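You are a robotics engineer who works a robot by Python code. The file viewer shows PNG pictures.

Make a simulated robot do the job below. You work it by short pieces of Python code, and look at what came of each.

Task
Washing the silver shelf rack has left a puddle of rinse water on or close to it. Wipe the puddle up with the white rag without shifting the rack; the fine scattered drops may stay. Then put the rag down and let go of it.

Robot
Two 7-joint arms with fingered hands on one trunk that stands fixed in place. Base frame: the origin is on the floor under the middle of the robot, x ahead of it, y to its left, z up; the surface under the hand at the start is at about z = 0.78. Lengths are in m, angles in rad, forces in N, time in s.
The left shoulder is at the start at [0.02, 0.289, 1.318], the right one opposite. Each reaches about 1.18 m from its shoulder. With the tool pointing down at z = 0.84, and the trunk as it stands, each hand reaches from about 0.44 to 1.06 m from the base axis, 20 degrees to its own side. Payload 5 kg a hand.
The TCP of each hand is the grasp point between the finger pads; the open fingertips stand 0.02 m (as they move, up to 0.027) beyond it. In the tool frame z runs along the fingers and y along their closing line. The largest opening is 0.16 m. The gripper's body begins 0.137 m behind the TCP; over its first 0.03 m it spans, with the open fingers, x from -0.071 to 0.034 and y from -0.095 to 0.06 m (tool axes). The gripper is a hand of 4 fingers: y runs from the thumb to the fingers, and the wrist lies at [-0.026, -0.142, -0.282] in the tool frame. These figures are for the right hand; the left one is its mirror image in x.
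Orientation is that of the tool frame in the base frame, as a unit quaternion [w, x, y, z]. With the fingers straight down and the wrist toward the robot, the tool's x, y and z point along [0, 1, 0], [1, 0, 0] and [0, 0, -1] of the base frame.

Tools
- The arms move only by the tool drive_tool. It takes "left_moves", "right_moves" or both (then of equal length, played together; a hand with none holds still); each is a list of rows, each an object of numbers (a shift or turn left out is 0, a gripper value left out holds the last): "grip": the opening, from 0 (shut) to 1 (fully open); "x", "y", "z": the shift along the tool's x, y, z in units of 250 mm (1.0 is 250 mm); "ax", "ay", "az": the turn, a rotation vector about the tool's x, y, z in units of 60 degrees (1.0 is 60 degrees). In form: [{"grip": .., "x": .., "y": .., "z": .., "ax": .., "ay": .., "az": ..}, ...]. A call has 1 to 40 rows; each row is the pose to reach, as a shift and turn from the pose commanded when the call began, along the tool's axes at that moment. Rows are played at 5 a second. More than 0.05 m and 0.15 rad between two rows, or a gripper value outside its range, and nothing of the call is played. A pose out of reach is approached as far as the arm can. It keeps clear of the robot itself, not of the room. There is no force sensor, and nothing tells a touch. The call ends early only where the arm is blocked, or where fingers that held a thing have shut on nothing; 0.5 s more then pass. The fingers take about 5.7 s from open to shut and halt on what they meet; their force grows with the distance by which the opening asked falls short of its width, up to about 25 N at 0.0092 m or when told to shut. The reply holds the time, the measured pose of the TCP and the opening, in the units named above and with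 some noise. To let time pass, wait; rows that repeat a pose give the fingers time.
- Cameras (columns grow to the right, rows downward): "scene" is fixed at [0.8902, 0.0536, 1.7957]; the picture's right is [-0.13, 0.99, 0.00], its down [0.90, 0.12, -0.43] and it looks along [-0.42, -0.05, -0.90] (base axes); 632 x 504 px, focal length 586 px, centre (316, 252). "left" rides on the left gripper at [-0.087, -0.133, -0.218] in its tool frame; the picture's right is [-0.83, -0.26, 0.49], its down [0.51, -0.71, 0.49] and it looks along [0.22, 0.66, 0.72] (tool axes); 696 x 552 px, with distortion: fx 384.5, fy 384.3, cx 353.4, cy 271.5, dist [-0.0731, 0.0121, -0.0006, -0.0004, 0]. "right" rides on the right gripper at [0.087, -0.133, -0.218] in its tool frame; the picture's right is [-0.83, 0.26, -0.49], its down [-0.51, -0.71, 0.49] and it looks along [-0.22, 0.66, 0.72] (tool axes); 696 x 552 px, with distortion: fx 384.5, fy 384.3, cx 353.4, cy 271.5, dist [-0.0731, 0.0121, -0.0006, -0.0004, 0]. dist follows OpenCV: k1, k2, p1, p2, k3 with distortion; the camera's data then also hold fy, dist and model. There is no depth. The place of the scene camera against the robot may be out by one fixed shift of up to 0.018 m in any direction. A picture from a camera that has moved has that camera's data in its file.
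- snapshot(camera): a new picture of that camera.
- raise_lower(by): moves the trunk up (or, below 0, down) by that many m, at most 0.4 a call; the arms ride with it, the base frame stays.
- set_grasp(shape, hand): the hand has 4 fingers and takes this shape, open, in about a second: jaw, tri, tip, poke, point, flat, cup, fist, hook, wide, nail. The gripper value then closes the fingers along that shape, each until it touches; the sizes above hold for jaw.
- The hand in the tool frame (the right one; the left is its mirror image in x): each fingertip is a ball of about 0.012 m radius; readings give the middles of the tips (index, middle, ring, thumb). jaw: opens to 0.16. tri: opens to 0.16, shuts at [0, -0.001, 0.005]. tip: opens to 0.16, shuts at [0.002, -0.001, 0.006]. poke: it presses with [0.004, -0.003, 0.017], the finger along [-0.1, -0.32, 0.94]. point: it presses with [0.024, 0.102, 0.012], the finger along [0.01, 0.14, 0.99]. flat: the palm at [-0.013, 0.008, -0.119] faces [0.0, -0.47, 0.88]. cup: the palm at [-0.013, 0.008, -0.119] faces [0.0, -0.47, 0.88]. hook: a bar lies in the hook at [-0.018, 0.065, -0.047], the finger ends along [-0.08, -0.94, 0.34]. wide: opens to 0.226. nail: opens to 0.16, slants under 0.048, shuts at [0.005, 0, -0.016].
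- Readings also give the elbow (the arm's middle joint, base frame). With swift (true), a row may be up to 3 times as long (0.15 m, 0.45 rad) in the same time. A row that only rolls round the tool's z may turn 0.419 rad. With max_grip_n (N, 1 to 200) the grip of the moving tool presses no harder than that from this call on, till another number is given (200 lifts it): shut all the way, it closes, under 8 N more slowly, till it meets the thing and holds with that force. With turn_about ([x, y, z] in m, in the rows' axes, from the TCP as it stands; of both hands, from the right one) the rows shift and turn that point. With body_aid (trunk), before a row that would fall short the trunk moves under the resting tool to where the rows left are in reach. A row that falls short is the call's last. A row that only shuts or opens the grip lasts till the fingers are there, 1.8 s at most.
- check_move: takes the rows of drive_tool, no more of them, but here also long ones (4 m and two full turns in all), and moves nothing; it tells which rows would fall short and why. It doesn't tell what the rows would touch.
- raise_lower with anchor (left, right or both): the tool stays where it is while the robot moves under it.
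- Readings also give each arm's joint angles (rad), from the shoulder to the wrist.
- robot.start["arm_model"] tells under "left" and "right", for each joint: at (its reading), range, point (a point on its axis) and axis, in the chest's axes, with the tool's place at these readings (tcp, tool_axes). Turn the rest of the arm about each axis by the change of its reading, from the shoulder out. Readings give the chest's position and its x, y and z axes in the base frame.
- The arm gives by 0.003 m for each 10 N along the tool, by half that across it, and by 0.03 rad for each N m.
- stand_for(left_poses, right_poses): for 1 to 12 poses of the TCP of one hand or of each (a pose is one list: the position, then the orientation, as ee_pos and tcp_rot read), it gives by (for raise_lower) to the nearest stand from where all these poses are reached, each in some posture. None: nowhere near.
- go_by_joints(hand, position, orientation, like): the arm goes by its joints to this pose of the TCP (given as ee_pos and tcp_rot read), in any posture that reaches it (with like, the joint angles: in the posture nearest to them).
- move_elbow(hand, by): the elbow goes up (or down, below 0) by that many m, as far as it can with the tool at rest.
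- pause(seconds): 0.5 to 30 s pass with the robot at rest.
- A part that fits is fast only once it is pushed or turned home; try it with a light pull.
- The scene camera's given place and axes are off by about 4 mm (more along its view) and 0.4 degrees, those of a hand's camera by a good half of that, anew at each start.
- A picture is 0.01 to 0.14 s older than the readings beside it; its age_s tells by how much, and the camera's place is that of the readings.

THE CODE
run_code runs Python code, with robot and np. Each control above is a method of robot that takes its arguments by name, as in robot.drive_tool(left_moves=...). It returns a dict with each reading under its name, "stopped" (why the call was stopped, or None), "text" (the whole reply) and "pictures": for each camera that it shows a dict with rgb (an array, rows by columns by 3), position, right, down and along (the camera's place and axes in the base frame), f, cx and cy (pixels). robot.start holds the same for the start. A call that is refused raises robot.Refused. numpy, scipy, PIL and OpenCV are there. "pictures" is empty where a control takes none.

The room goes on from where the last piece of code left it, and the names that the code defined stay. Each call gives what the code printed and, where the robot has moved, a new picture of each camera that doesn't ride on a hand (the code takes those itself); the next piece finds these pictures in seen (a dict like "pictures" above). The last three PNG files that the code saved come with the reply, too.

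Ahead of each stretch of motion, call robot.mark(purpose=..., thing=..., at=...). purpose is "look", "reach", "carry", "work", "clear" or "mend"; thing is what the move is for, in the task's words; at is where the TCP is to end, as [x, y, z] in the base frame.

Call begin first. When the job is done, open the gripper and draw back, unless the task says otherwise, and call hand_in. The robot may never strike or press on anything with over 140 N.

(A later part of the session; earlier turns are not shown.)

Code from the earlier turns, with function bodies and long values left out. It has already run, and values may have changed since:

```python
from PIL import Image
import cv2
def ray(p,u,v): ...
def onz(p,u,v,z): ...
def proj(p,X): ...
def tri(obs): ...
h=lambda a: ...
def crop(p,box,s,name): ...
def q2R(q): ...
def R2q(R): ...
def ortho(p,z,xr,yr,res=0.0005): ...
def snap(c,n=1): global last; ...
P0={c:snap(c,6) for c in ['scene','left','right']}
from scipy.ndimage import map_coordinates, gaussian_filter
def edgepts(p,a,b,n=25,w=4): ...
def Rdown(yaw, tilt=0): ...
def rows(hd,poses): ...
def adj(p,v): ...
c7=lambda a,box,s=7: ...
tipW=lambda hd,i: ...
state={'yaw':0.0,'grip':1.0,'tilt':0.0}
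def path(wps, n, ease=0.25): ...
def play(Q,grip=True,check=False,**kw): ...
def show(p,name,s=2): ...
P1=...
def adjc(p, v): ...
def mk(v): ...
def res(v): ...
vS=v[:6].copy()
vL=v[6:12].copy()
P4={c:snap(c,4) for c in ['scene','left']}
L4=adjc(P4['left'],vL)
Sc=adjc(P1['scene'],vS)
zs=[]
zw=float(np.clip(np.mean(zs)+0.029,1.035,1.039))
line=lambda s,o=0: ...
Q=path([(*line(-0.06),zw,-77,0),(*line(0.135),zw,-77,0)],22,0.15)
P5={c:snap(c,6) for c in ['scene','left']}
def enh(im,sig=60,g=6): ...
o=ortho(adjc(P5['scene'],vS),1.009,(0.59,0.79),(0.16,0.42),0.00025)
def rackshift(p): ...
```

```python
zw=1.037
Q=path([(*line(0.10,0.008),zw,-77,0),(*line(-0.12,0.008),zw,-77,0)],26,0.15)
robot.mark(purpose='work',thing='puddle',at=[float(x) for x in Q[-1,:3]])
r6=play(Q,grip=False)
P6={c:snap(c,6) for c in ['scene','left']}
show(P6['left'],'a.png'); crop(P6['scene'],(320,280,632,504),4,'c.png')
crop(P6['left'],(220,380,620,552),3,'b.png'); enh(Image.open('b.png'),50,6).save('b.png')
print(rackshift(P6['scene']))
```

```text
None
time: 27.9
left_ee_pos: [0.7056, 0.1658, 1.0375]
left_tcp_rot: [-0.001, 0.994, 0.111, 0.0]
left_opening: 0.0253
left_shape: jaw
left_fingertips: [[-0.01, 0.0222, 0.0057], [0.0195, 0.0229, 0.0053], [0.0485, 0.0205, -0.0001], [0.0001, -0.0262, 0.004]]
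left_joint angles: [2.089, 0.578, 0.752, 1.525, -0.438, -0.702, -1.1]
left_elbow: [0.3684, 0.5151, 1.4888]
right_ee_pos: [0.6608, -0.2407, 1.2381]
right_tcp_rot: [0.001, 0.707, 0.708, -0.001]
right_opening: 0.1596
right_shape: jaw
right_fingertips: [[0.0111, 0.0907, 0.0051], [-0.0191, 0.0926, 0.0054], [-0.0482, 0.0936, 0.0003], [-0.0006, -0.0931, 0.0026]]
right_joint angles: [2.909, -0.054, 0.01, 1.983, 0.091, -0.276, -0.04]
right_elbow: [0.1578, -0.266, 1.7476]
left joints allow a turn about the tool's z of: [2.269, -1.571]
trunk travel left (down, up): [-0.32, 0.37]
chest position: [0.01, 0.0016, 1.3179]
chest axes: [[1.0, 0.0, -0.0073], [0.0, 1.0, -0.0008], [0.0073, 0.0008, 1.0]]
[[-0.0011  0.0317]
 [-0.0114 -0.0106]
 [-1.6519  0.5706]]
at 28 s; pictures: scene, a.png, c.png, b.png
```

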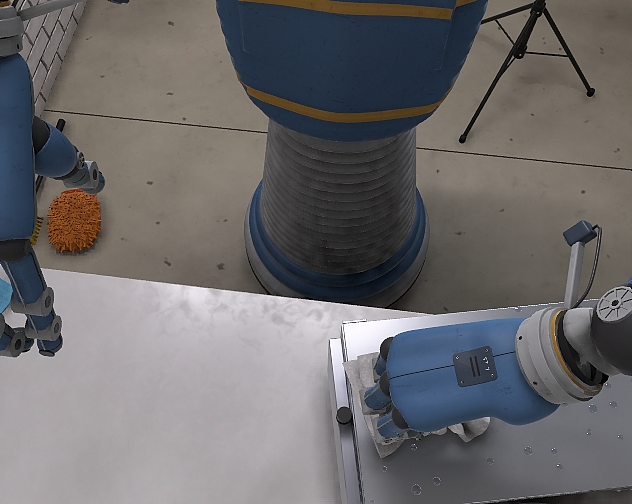

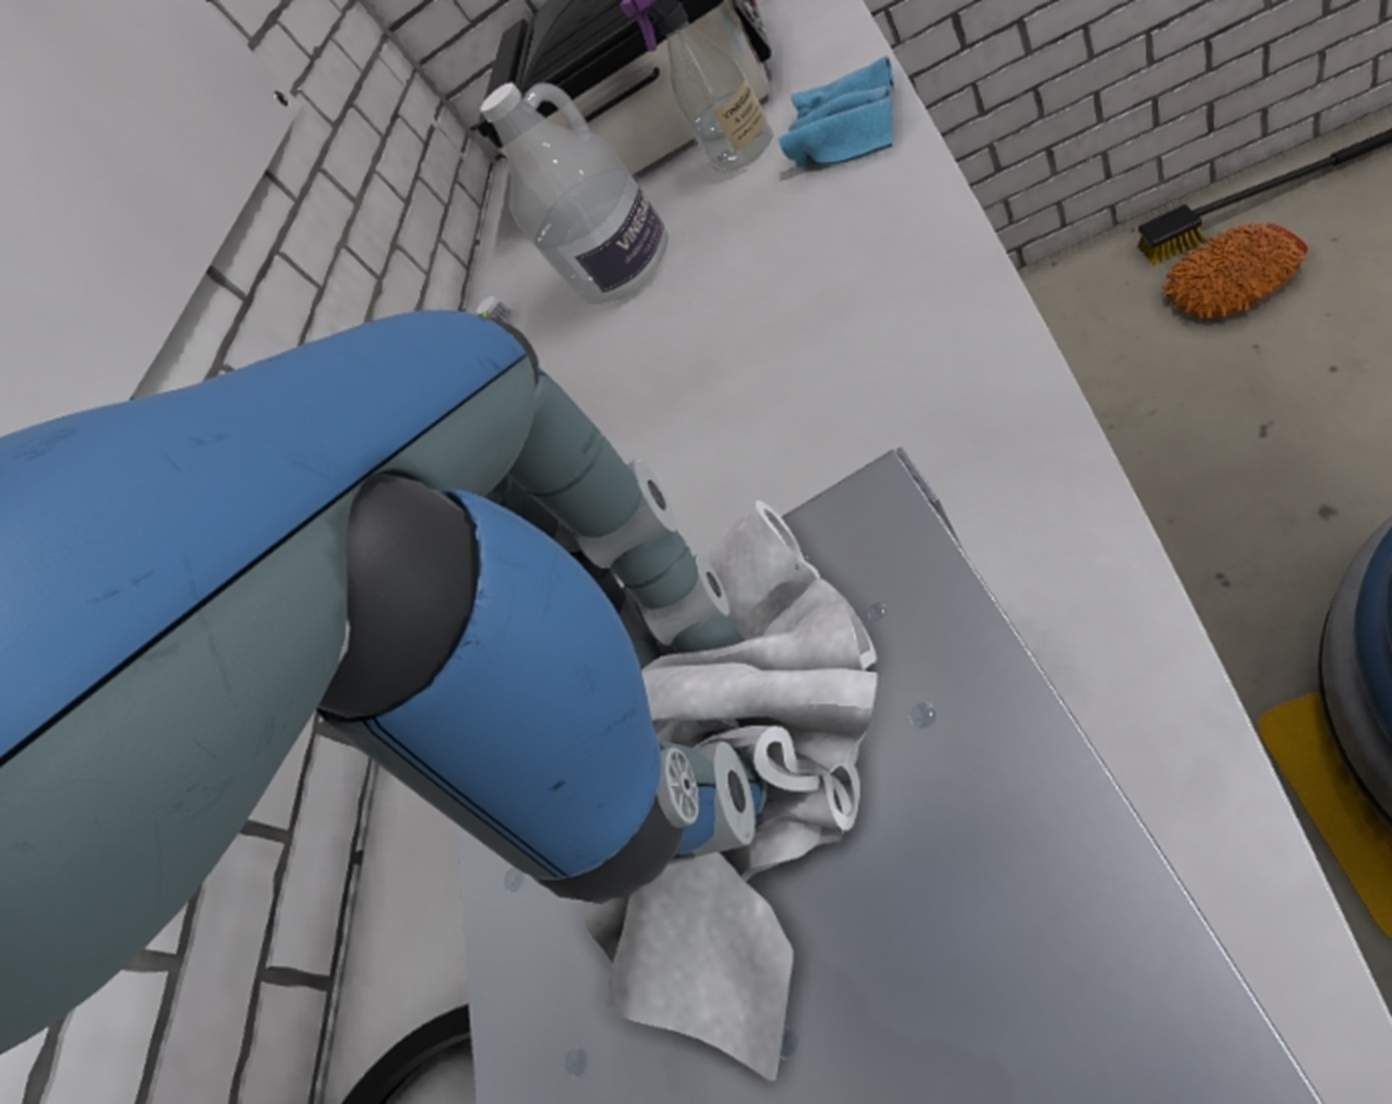

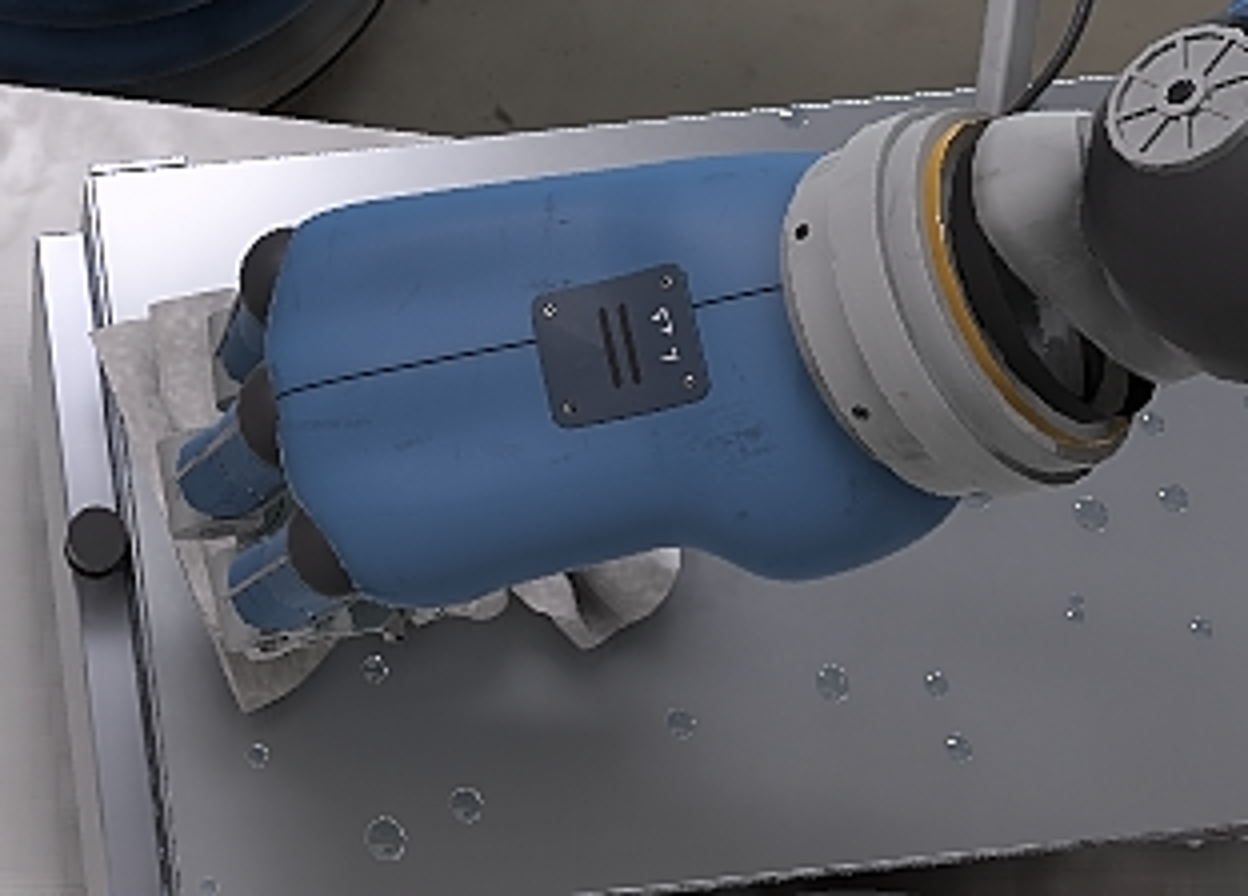

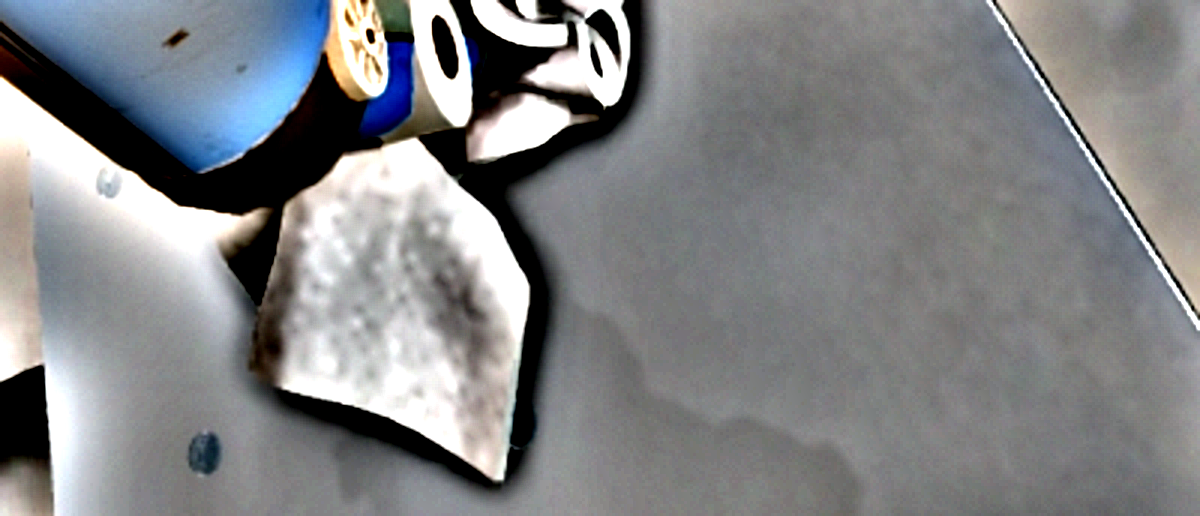

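```python
def samp(p,XY,z=1.009):
    g=p['rgb'].astype(float).mean(2); U=np.array([proj(p,[x,y,z]) for x,y in XY]); return map_coordinates(g,[U[:,1],U[:,0]],order=1,cval=np.nan)
def prof(p,a,b,n=21):
    a=np.array(a);b=np.array(b);t=(b-a)/np.linalg.norm(b-a);nn=np.array([-t[1],t[0]])
    return np.mean([samp(p,[a+(b-a)*k+nn*o for k in np.linspace(0,1,n)]) for o in np.linspace(-0.003,0.003,7)],0)
np.set_printoptions(precision=1,linewidth=200)
for nm,p in [('L0',adjc(P0['left'],vL)),('L4',adjc(P4['left'],vL)),('L5',adjc(P5['left'],vL)),('L6',adjc(P6['left'],vL)),('S0',adjc(P0['scene'],vS)),('S5',adjc(P5['scene'],vS))]:
    print(nm,prof(p,(0.653,0.252),(0.658,0.276)))
np.set_printoptions(precision=4)
ims=[enh(ortho(adjc(p,vL),1.009,(0.61,0.77),(0.19,0.35),0.00025),50,7) for p in [P5['left'],P6['left']]]
Image.fromarray(np.hstack([np.asarray(i) for i in ims])).save('a.png')
```

```text
L0 [115.6 115.6 115.5 115.4 115.5 115.4 115.3 115.1 115.2 115.1 114.3 111.9 109.5 105.  102.7 102.4 102.8 102.7 102.4 102.5 102.4]
L4 [115.7 115.2 114.3 113.6 112.5 112.2 111.6 111.  110.7 110.7 110.5 108.4 105.7 105.1 104.5 102.6 101.   99.9  99.3  99.8  99.5]
L5 [131.3 131.3 131.5 131.8 131.8 131.9 132.1 131.9 132.1 132.2 132.4 132.5 132.2 130.2 127.2 126.2 126.1 126.2 126.3 126.7 126.5]
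L6 [106.2 106.3 106.1 106.2 106.2 106.4 106.6 106.6 106.8 107.3 107.9 107.8 106.7 105.1 104.4 104.7 105.  105.4 105.8 106.  106. ]
S0 [138.7 137.9 138.  137.2 136.9 136.6 136.1 134.9 135.4 135.7 135.5 131.7 132.5 126.9 116.7 116.8 116.6 116.3 116.  115.9 115.6]
S5 [141.  140.2 139.8 139.7 138.8 139.1 138.6 137.4 137.8 137.9 137.8 134.9 128.9 128.  128.1 128.  127.5 126.7 126.7 126.5 126.1]
at 28 s; pictures: a.png
```

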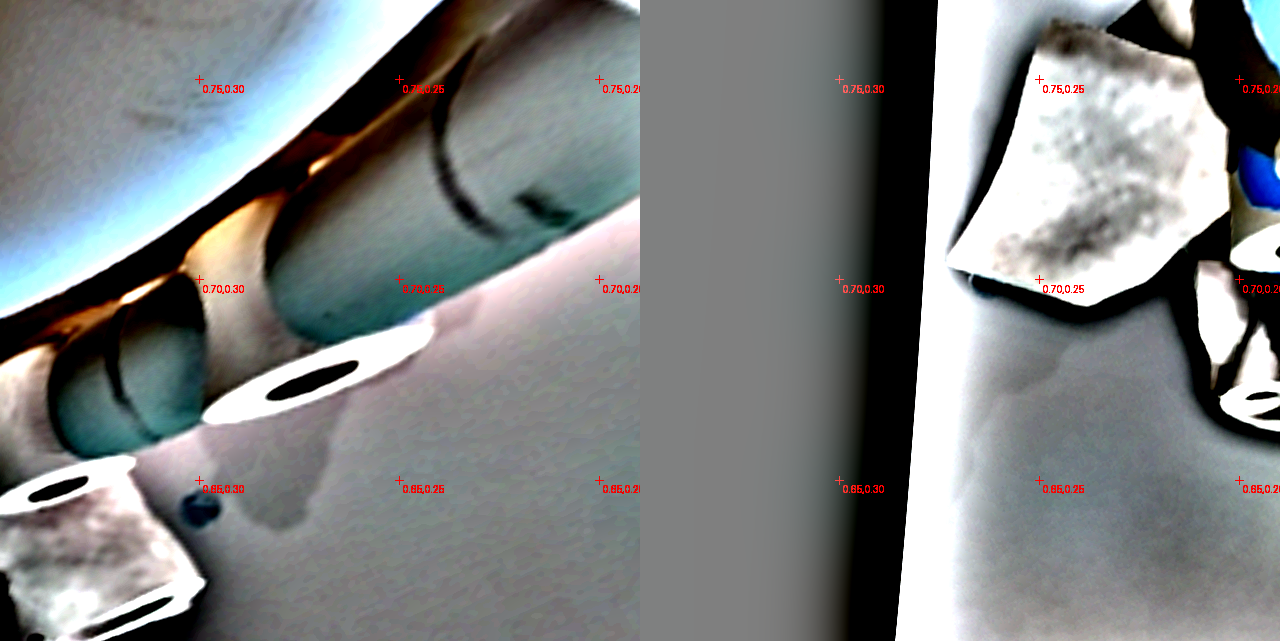

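```python
zw=1.0345
Q=path([(*line(-0.085,0.005),zw,-77,0),(*line(0.15,0.005),zw,-77,0)],28,0.15)
robot.mark(purpose='work',thing='puddle',at=[float(x) for x in Q[-1,:3]])
r7=play(Q,grip=False)
P7={c:snap(c,6) for c in ['scene','left']}
show(P7['left'],'a.png'); crop(P7['scene'],(320,280,632,504),4,'c.png')
enh(ortho(adjc(P7['scene'],vS),1.009,(0.59,0.79),(0.16,0.42),0.00025),80,7).save('b.png')
print(rackshift(P7['scene']))
for nm,p in [('L7',adjc(P7['left'],vL)),('S7',adjc(P7['scene'],vS))]:
    print(nm,prof(p,(0.653,0.252),(0.658,0.276)).round(1))
```

```text
None
time: 33.9
left_ee_pos: [0.6431, 0.4233, 1.0377]
left_tcp_rot: [0.002, 0.994, 0.112, 0.001]
left_opening: 0.0253
left_shape: jaw
left_fingertips: [[-0.01, 0.0222, 0.0057], [0.0195, 0.0229, 0.0053], [0.0485, 0.0205, -0.0001], [0.0001, -0.0262, 0.004]]
left_joint angles: [2.217, 1.004, 0.632, 1.531, -0.529, -0.981, -1.36]
left_elbow: [0.2425, 0.6555, 1.452]
right_ee_pos: [0.6597, -0.2393, 1.2383]
right_tcp_rot: [0.001, 0.707, 0.708, -0.001]
right_opening: 0.1596
right_shape: jaw
right_fingertips: [[0.0111, 0.0907, 0.0051], [-0.0191, 0.0926, 0.0054], [-0.0482, 0.0936, 0.0003], [-0.0006, -0.0931, 0.0026]]
right_joint angles: [2.908, -0.049, 0.009, 1.977, 0.091, -0.279, -0.042]
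right_elbow: [0.1574, -0.2679, 1.7455]
left joints allow a turn about the tool's z of: [2.094, -2.269]
trunk travel left (down, up): [-0.32, 0.37]
chest position: [0.0098, 0.0022, 1.3172]
chest axes: [[1.0, 0.0, -0.0064], [0.0, 1.0, -0.0021], [0.0064, 0.0021, 1.0]]
[[-0.0072  0.0378]
 [-0.0126 -0.0001]
 [ 0.5328 -0.0325]]
L7 [130.5 130.6 130.6 130.8 130.7 131.2 131.4 131.5 131.5 131.5 131.7 131.8 131.7 130.8 129.7 129.2 129.4 129.5 129.6 129.7 130. ]
S7 [141.3 140.6 139.9 139.6 139.  138.9 138.5 137.3 137.5 137.7 137.7 136.2 133.5 133.1 132.8 132.3 132.4 132.  131.5 131.3 130.9]
at 34 s; pictures: scene, a.png, c.png, b.png
```

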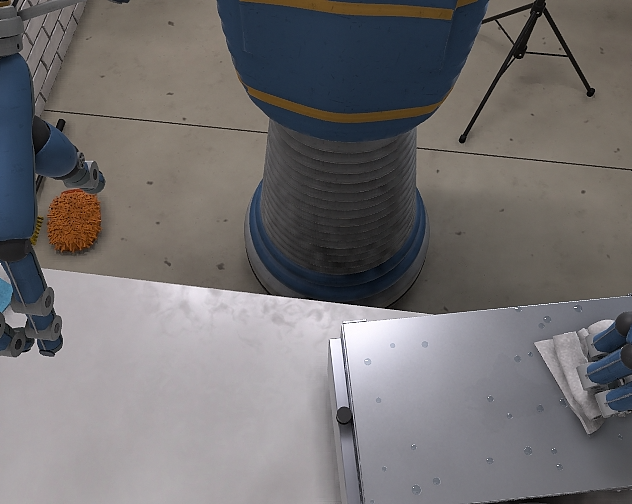

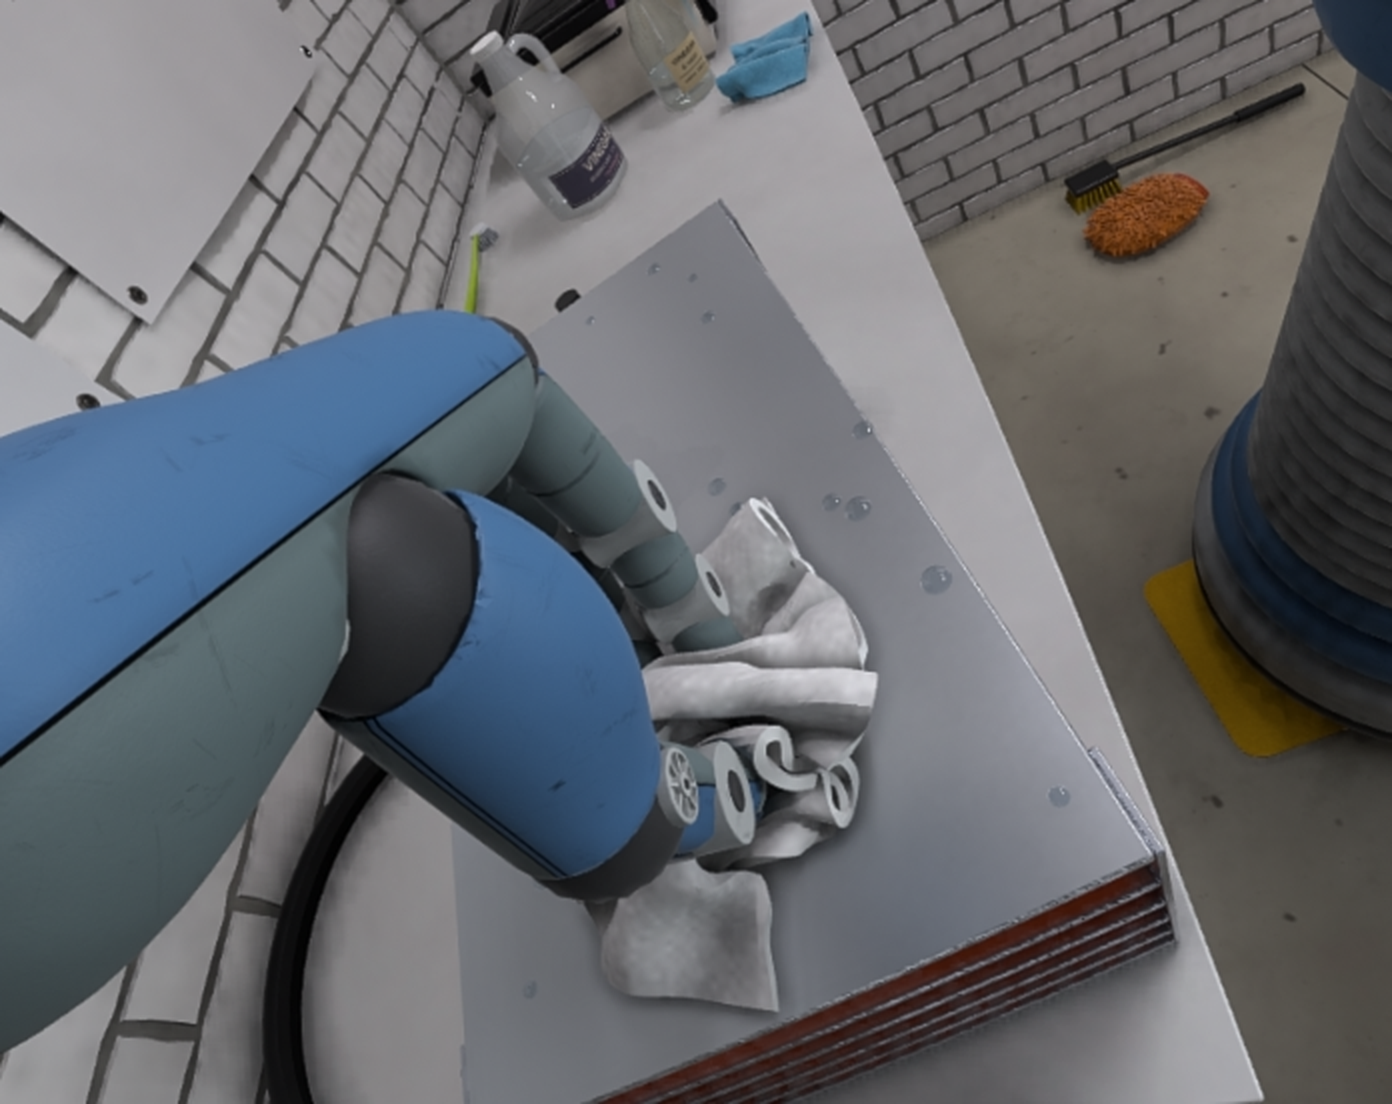

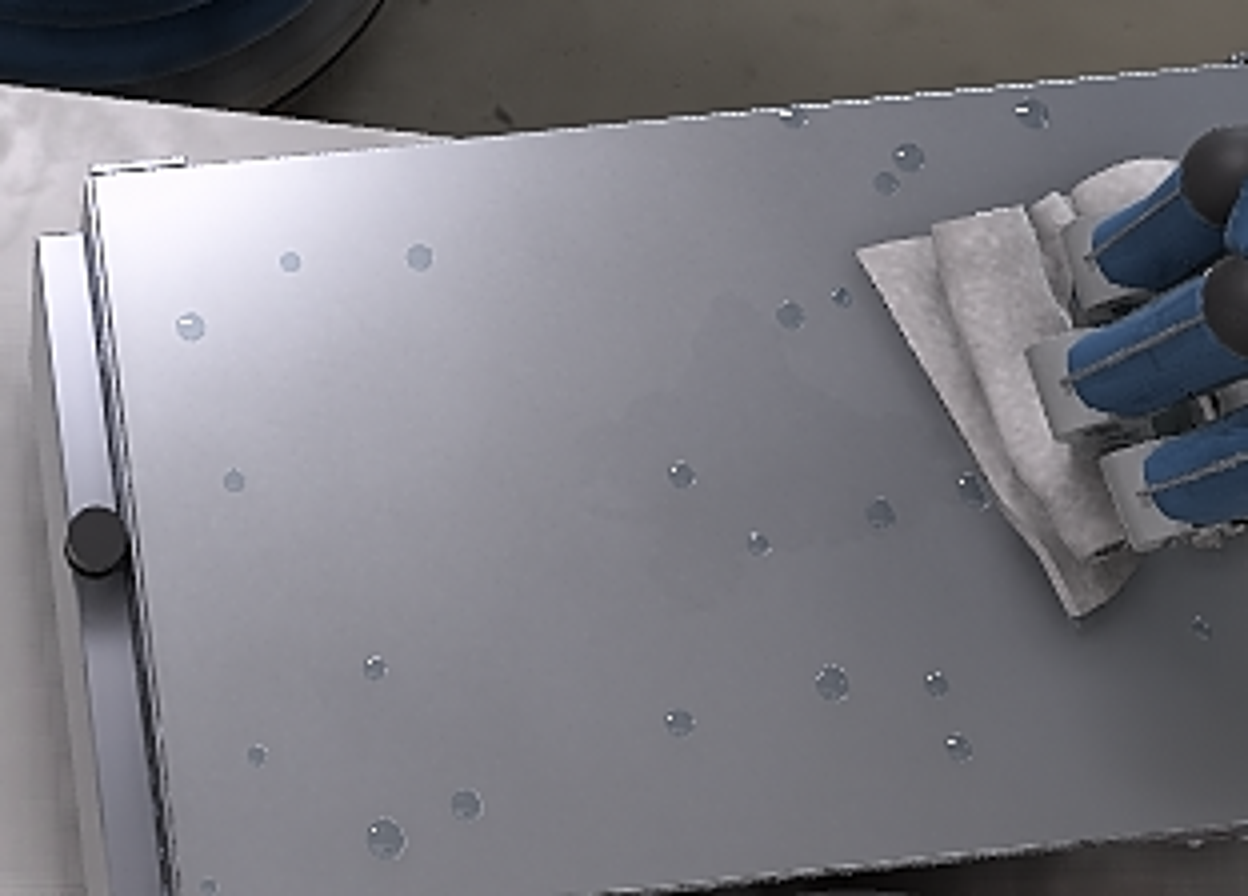

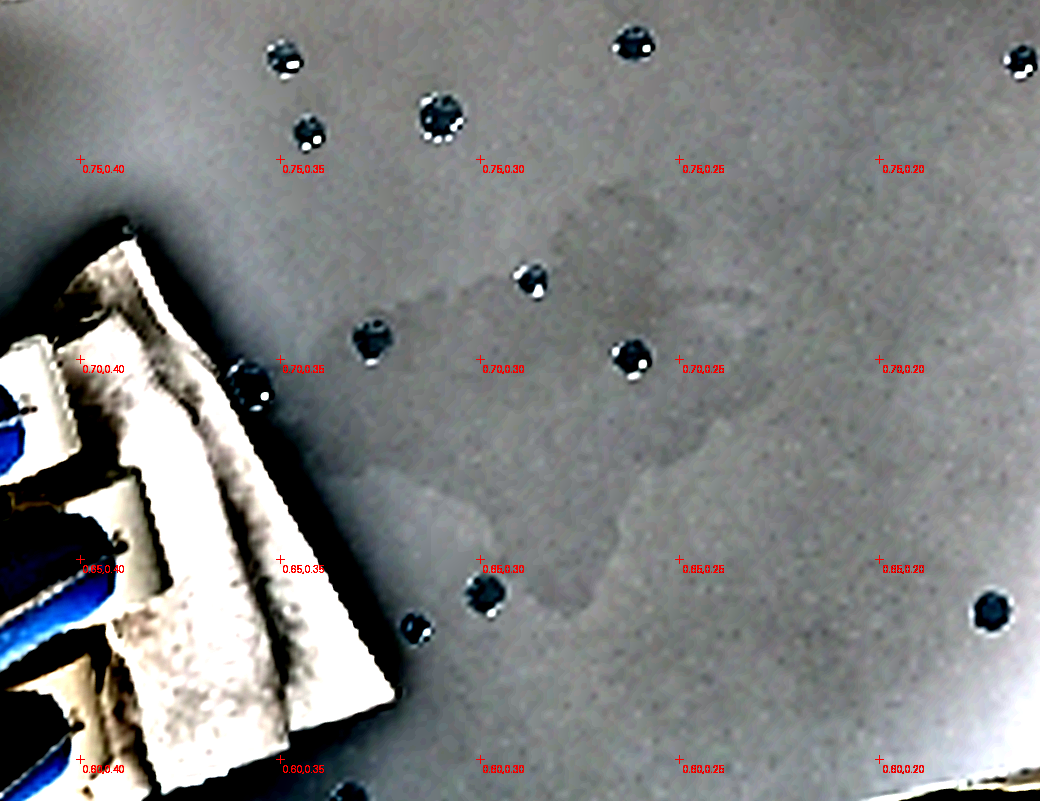

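```python
zw=1.036
Q=path([(*line(0.12,0.004),zw,-77,0),(*line(-0.07,0.004),zw,-77,0),(*line(-0.12,0.004),1.07,-77,0)],22,0.15)
robot.mark(purpose='work',thing='puddle',at=[float(x) for x in Q[-1,:3]])
r8=play(Q,grip=False)
P8={c:snap(c,2) for c in ['scene','left']}
if r8['stopped'] is None and r8['left_opening']>0.015:
    Q=path([(0.698,0.06,1.105,-79,0),(0.69,-0.07,1.095,-83,0),(0.683,-0.17,0.99,-87,0),(0.682,-0.19,0.88,-88,0),(0.682,-0.19,0.813,-88,0)],22,0.32)
    print(np.linalg.norm(np.diff(Q[:,:3],axis=0),axis=1).max())
    robot.mark(purpose='carry',thing='white rag',at=[0.682,-0.19,0.813])
    r9=play(Q,grip=False)
P9={c:snap(c,6) for c in ['scene','left']}
show(P9['left'],'a.png'); crop(P9['scene'],(320,280,632,504),4,'c.png')
enh(ortho(adjc(P9['scene'],vS),1.009,(0.56,0.84),(0.06,0.46),0.00035),60,7).save('b.png')
print(rackshift(P9['scene']))
```

```text
None
time: 38.6
left_ee_pos: [0.7021, 0.1626, 1.0718]
left_tcp_rot: [-0.001, 0.994, 0.112, 0.0]
left_opening: 0.0253
left_shape: jaw
left_fingertips: [[-0.01, 0.0222, 0.0057], [0.0195, 0.0229, 0.0053], [0.0485, 0.0205, -0.0001], [0.0001, -0.0262, 0.004]]
left_joint angles: [2.145, 0.578, 0.749, 1.534, -0.422, -0.737, -1.079]
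left_elbow: [0.3585, 0.5109, 1.5072]
right_ee_pos: [0.6597, -0.2397, 1.2381]
right_tcp_rot: [0.001, 0.707, 0.708, -0.001]
right_opening: 0.1596
right_shape: jaw
right_fingertips: [[0.0111, 0.0907, 0.0051], [-0.0191, 0.0926, 0.0054], [-0.0482, 0.0936, 0.0003], [-0.0006, -0.0931, 0.0026]]
right_joint angles: [2.911, -0.054, 0.01, 1.981, 0.091, -0.278, -0.04]
right_elbow: [0.1577, -0.2647, 1.7412]
left joints allow a turn about the tool's z of: [2.269, -1.571]
trunk travel left (down, up): [-0.32, 0.37]
chest position: [0.0105, 0.0018, 1.3156]
chest axes: [[1.0, 0.0, -0.0074], [0.0, 1.0, -0.0007], [0.0074, 0.0007, 1.0]]
0.03758229368701969
None
time: 43.5
left_ee_pos: [0.6829, -0.1925, 0.8148]
left_tcp_rot: [0.001, 1.0, 0.022, 0.0]
left_opening: 0.0204
left_shape: jaw
left_fingertips: [[-0.0109, 0.022, 0.0071], [0.0191, 0.0208, 0.0061], [0.0487, 0.0182, 0.0004], [-0.0022, -0.0262, 0.0041]]
left_joint angles: [1.613, -0.086, 0.853, 1.028, -0.415, -0.529, -1.096]
left_elbow: [0.465, 0.2239, 1.3104]
right_ee_pos: [0.6599, -0.2421, 1.2377]
right_tcp_rot: [0.0, 0.707, 0.708, 0.0]
right_opening: 0.1596
right_shape: jaw
right_fingertips: [[0.0111, 0.0907, 0.0051], [-0.0191, 0.0926, 0.0054], [-0.0482, 0.0936, 0.0003], [-0.0006, -0.0931, 0.0026]]
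right_joint angles: [2.911, -0.056, 0.012, 1.983, 0.093, -0.279, -0.038]
right_elbow: [0.1547, -0.2635, 1.7442]
left joints allow a turn about the tool's z of: [0.349, -0.698]
trunk travel left (down, up): [-0.32, 0.37]
chest position: [0.01, -0.0019, 1.3164]
chest axes: [[1.0, 0.0001, -0.0076], [0.0, 1.0, 0.0016], [0.0076, -0.0016, 1.0]]
[[ 0.1556 -0.1687]
 [-0.1321  0.3264]
 [ 0.4738 -0.0829]]
at 44 s; pictures: scene, a.png, c.png, b.png
```

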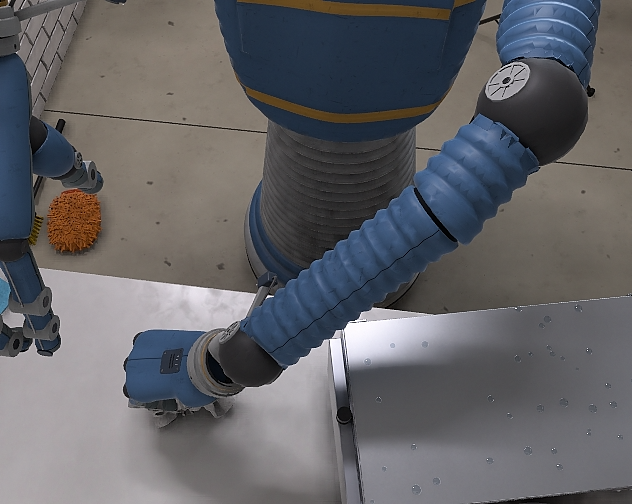

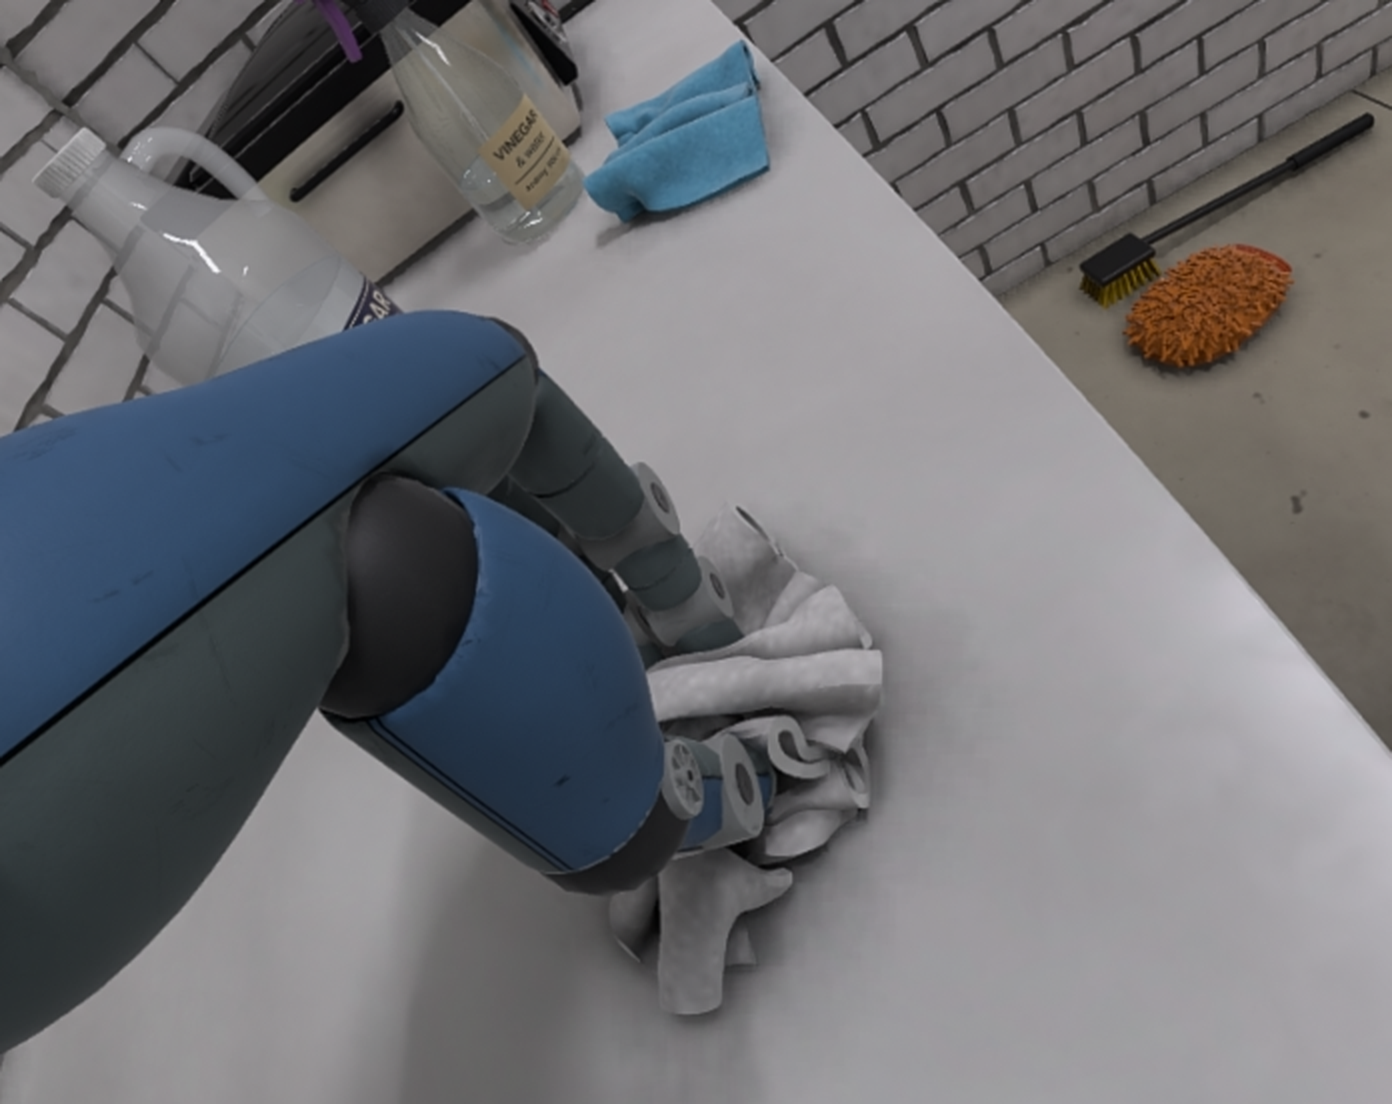

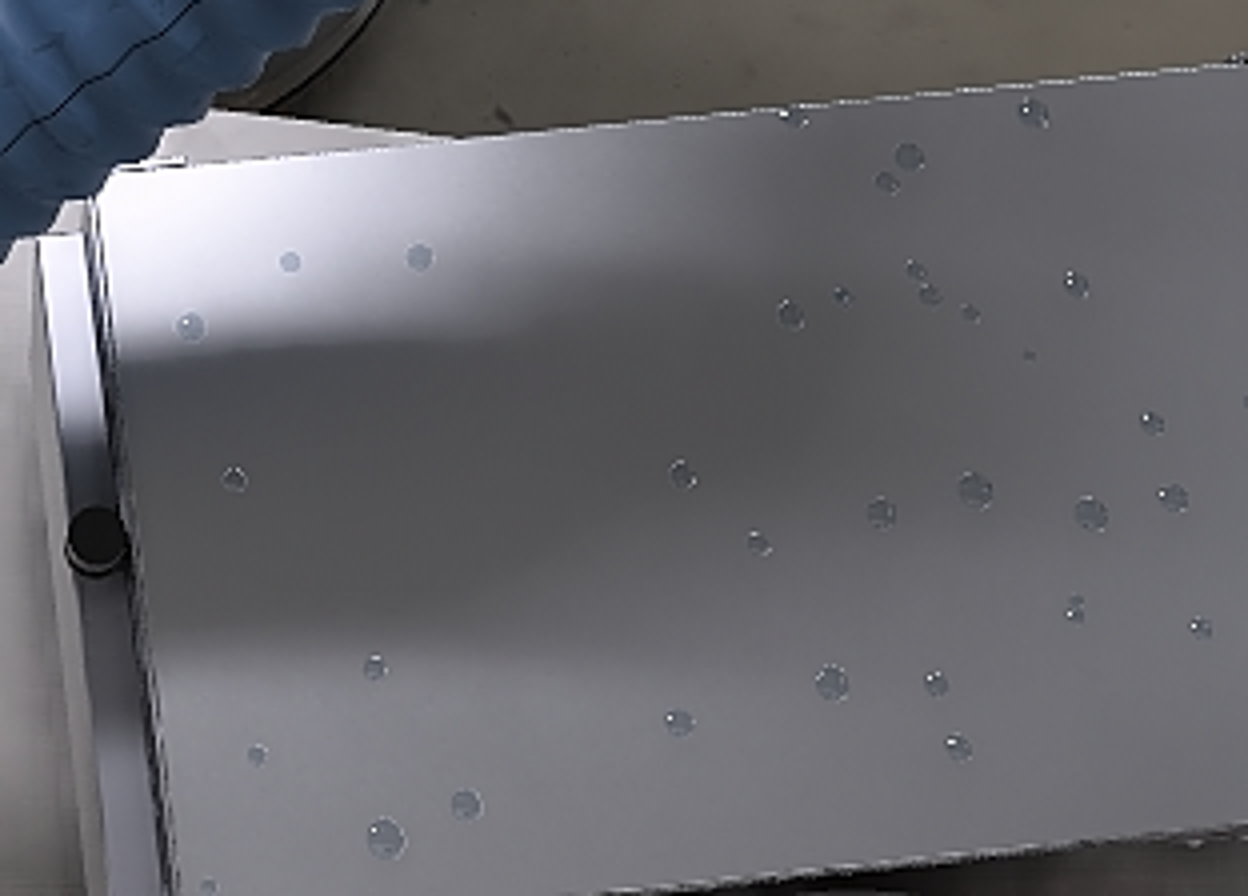

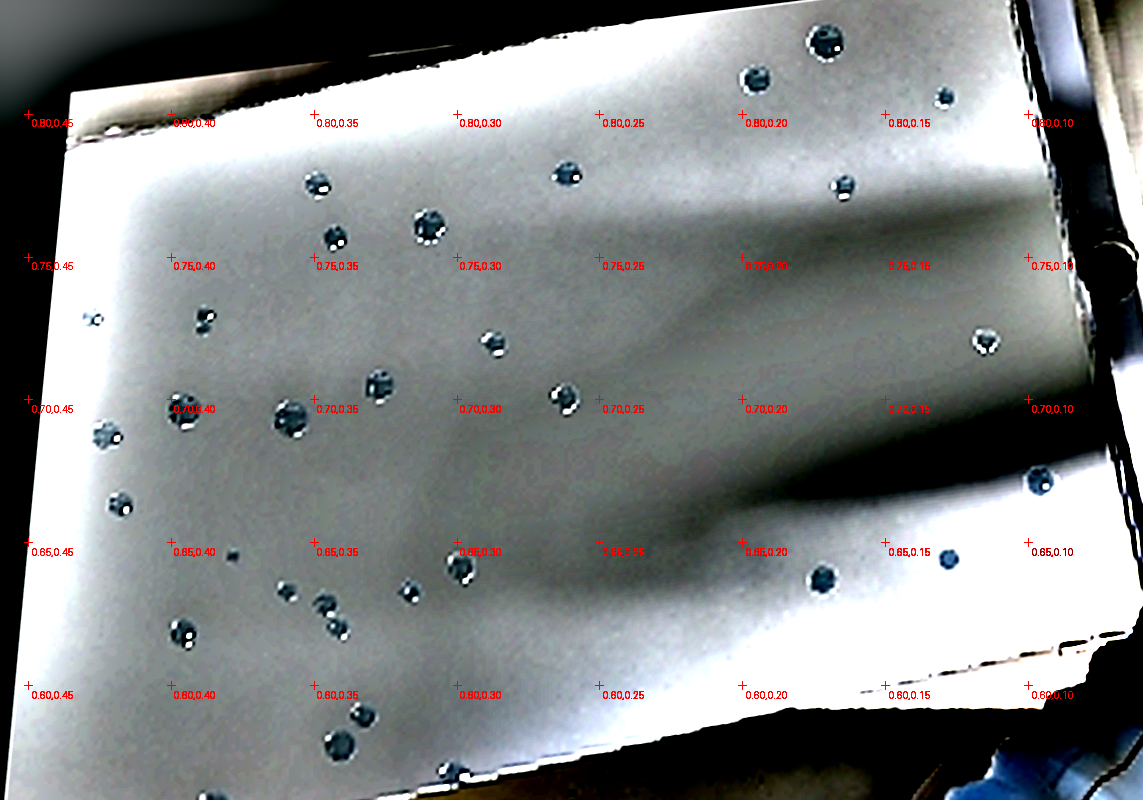

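```python
state['grip']=0.5
Q=path([(0.682,-0.19,0.88,-88,0.66),(0.68,-0.165,0.985,-82,0.8)],10,0.45)
Q=np.vstack([[0.682,-0.19,0.813,-88,0.5],Q])
robot.mark(purpose='clear',thing='white rag',at=[0.68,-0.165,0.985])
r10=play(Q)
P10={c:snap(c,6) for c in ['scene','left','right']}
show(P10['left'],'a.png'); show(P10['right'],'b.png'); crop(P10['scene'],(320,280,632,504),4,'c.png')
print(rackshift(P10['scene'])-rackshift(P0['scene']))
```

```text
None
time: 47.1
left_ee_pos: [0.6808, -0.1672, 0.9865]
left_tcp_rot: [0.0, 0.997, 0.072, 0.002]
left_opening: 0.1291
left_shape: jaw
left_fingertips: [[-0.0113, 0.0748, 0.0063], [0.0197, 0.0757, 0.0073], [0.0489, 0.076, 0.0006], [-0.0003, -0.0783, 0.0045]]
left_joint angles: [1.955, 0.003, 0.831, 1.302, -0.349, -0.513, -0.89]
left_elbow: [0.4451, 0.2631, 1.4604]
right_ee_pos: [0.66, -0.242, 1.2377]
right_tcp_rot: [0.0, 0.707, 0.708, 0.0]
right_opening: 0.1596
right_shape: jaw
right_fingertips: [[0.0111, 0.0907, 0.0051], [-0.0191, 0.0926, 0.0054], [-0.0482, 0.0936, 0.0003], [-0.0006, -0.0931, 0.0026]]
right_joint angles: [2.911, -0.054, 0.012, 1.981, 0.093, -0.279, -0.038]
right_elbow: [0.1563, -0.2636, 1.7431]
left joints allow a turn about the tool's z of: [0.873, -0.698]
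trunk travel left (down, up): [-0.32, 0.37]
chest position: [0.01, -0.0015, 1.3164]
chest axes: [[1.0, 0.0, -0.0076], [0.0, 1.0, 0.0014], [0.0076, -0.0014, 1.0]]
[[-0.0517  0.0197]
 [ 0.049  -0.0121]
 [-1.6007  0.5761]]
at 47 s; pictures: scene, a.png, b.png, c.png
```

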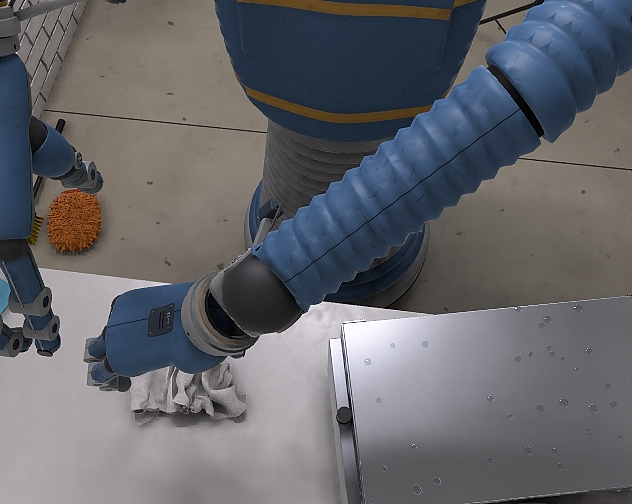

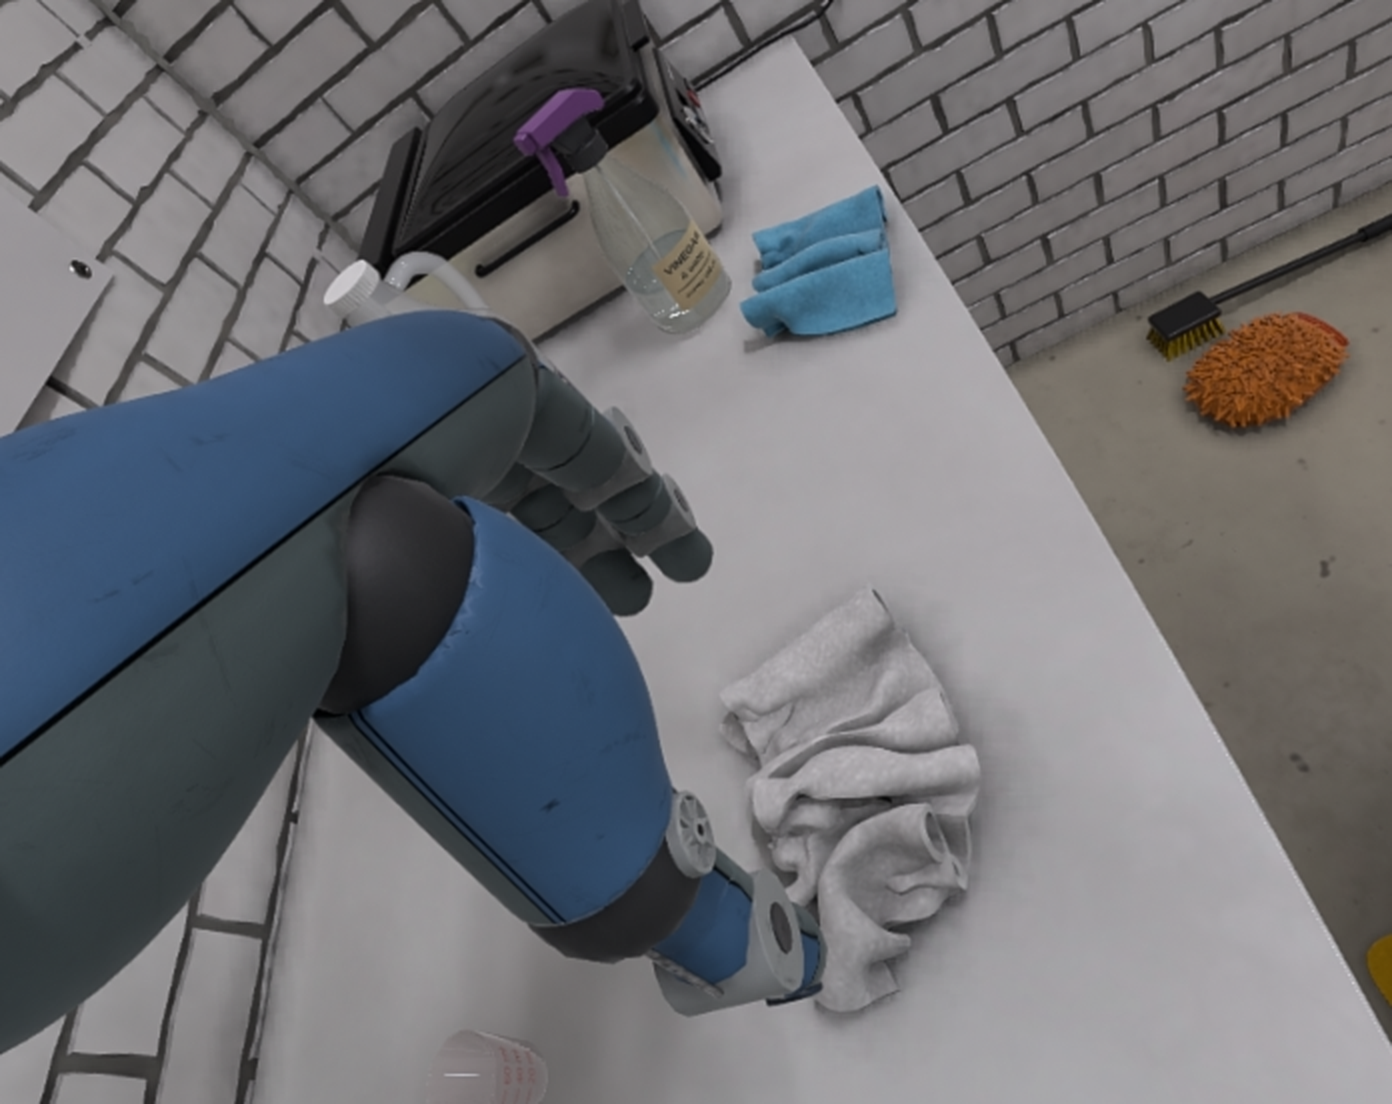

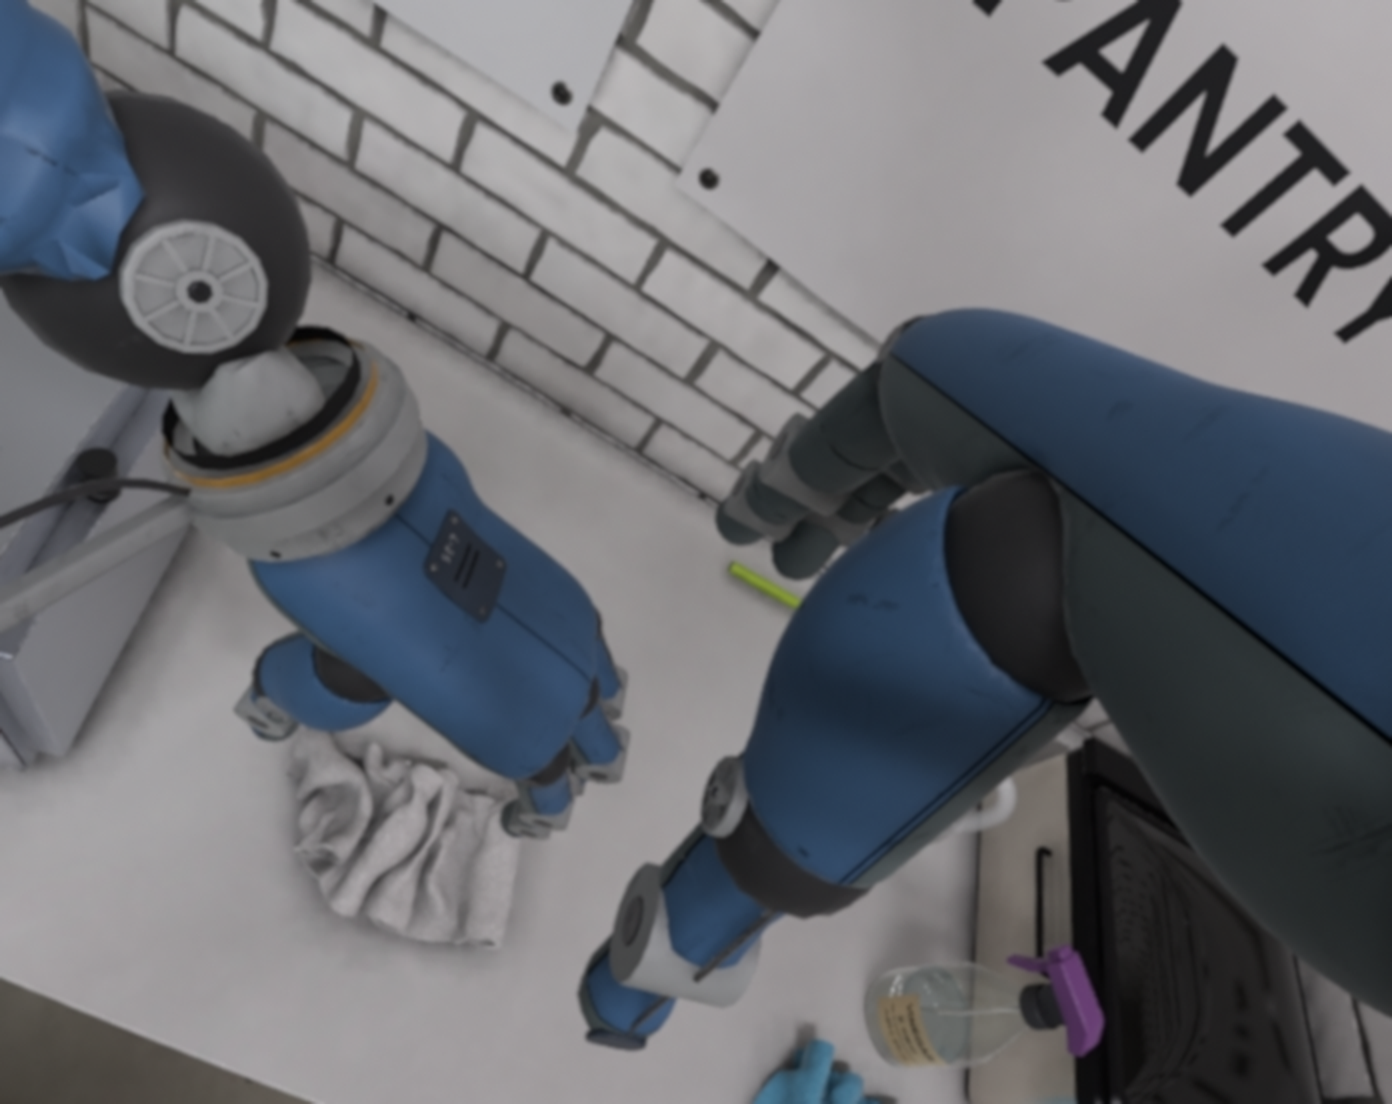

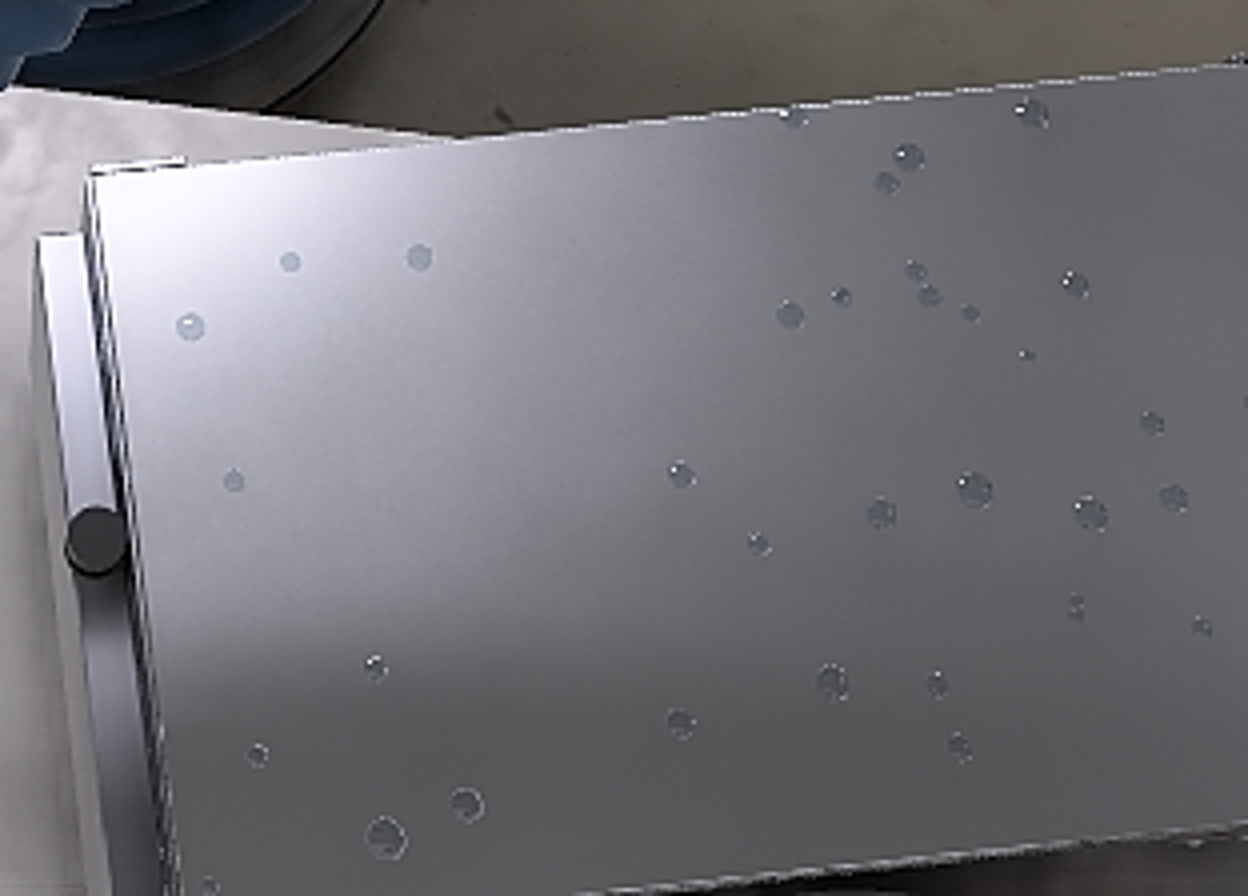

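Request:
hand_in()

```text
Handed in.
```

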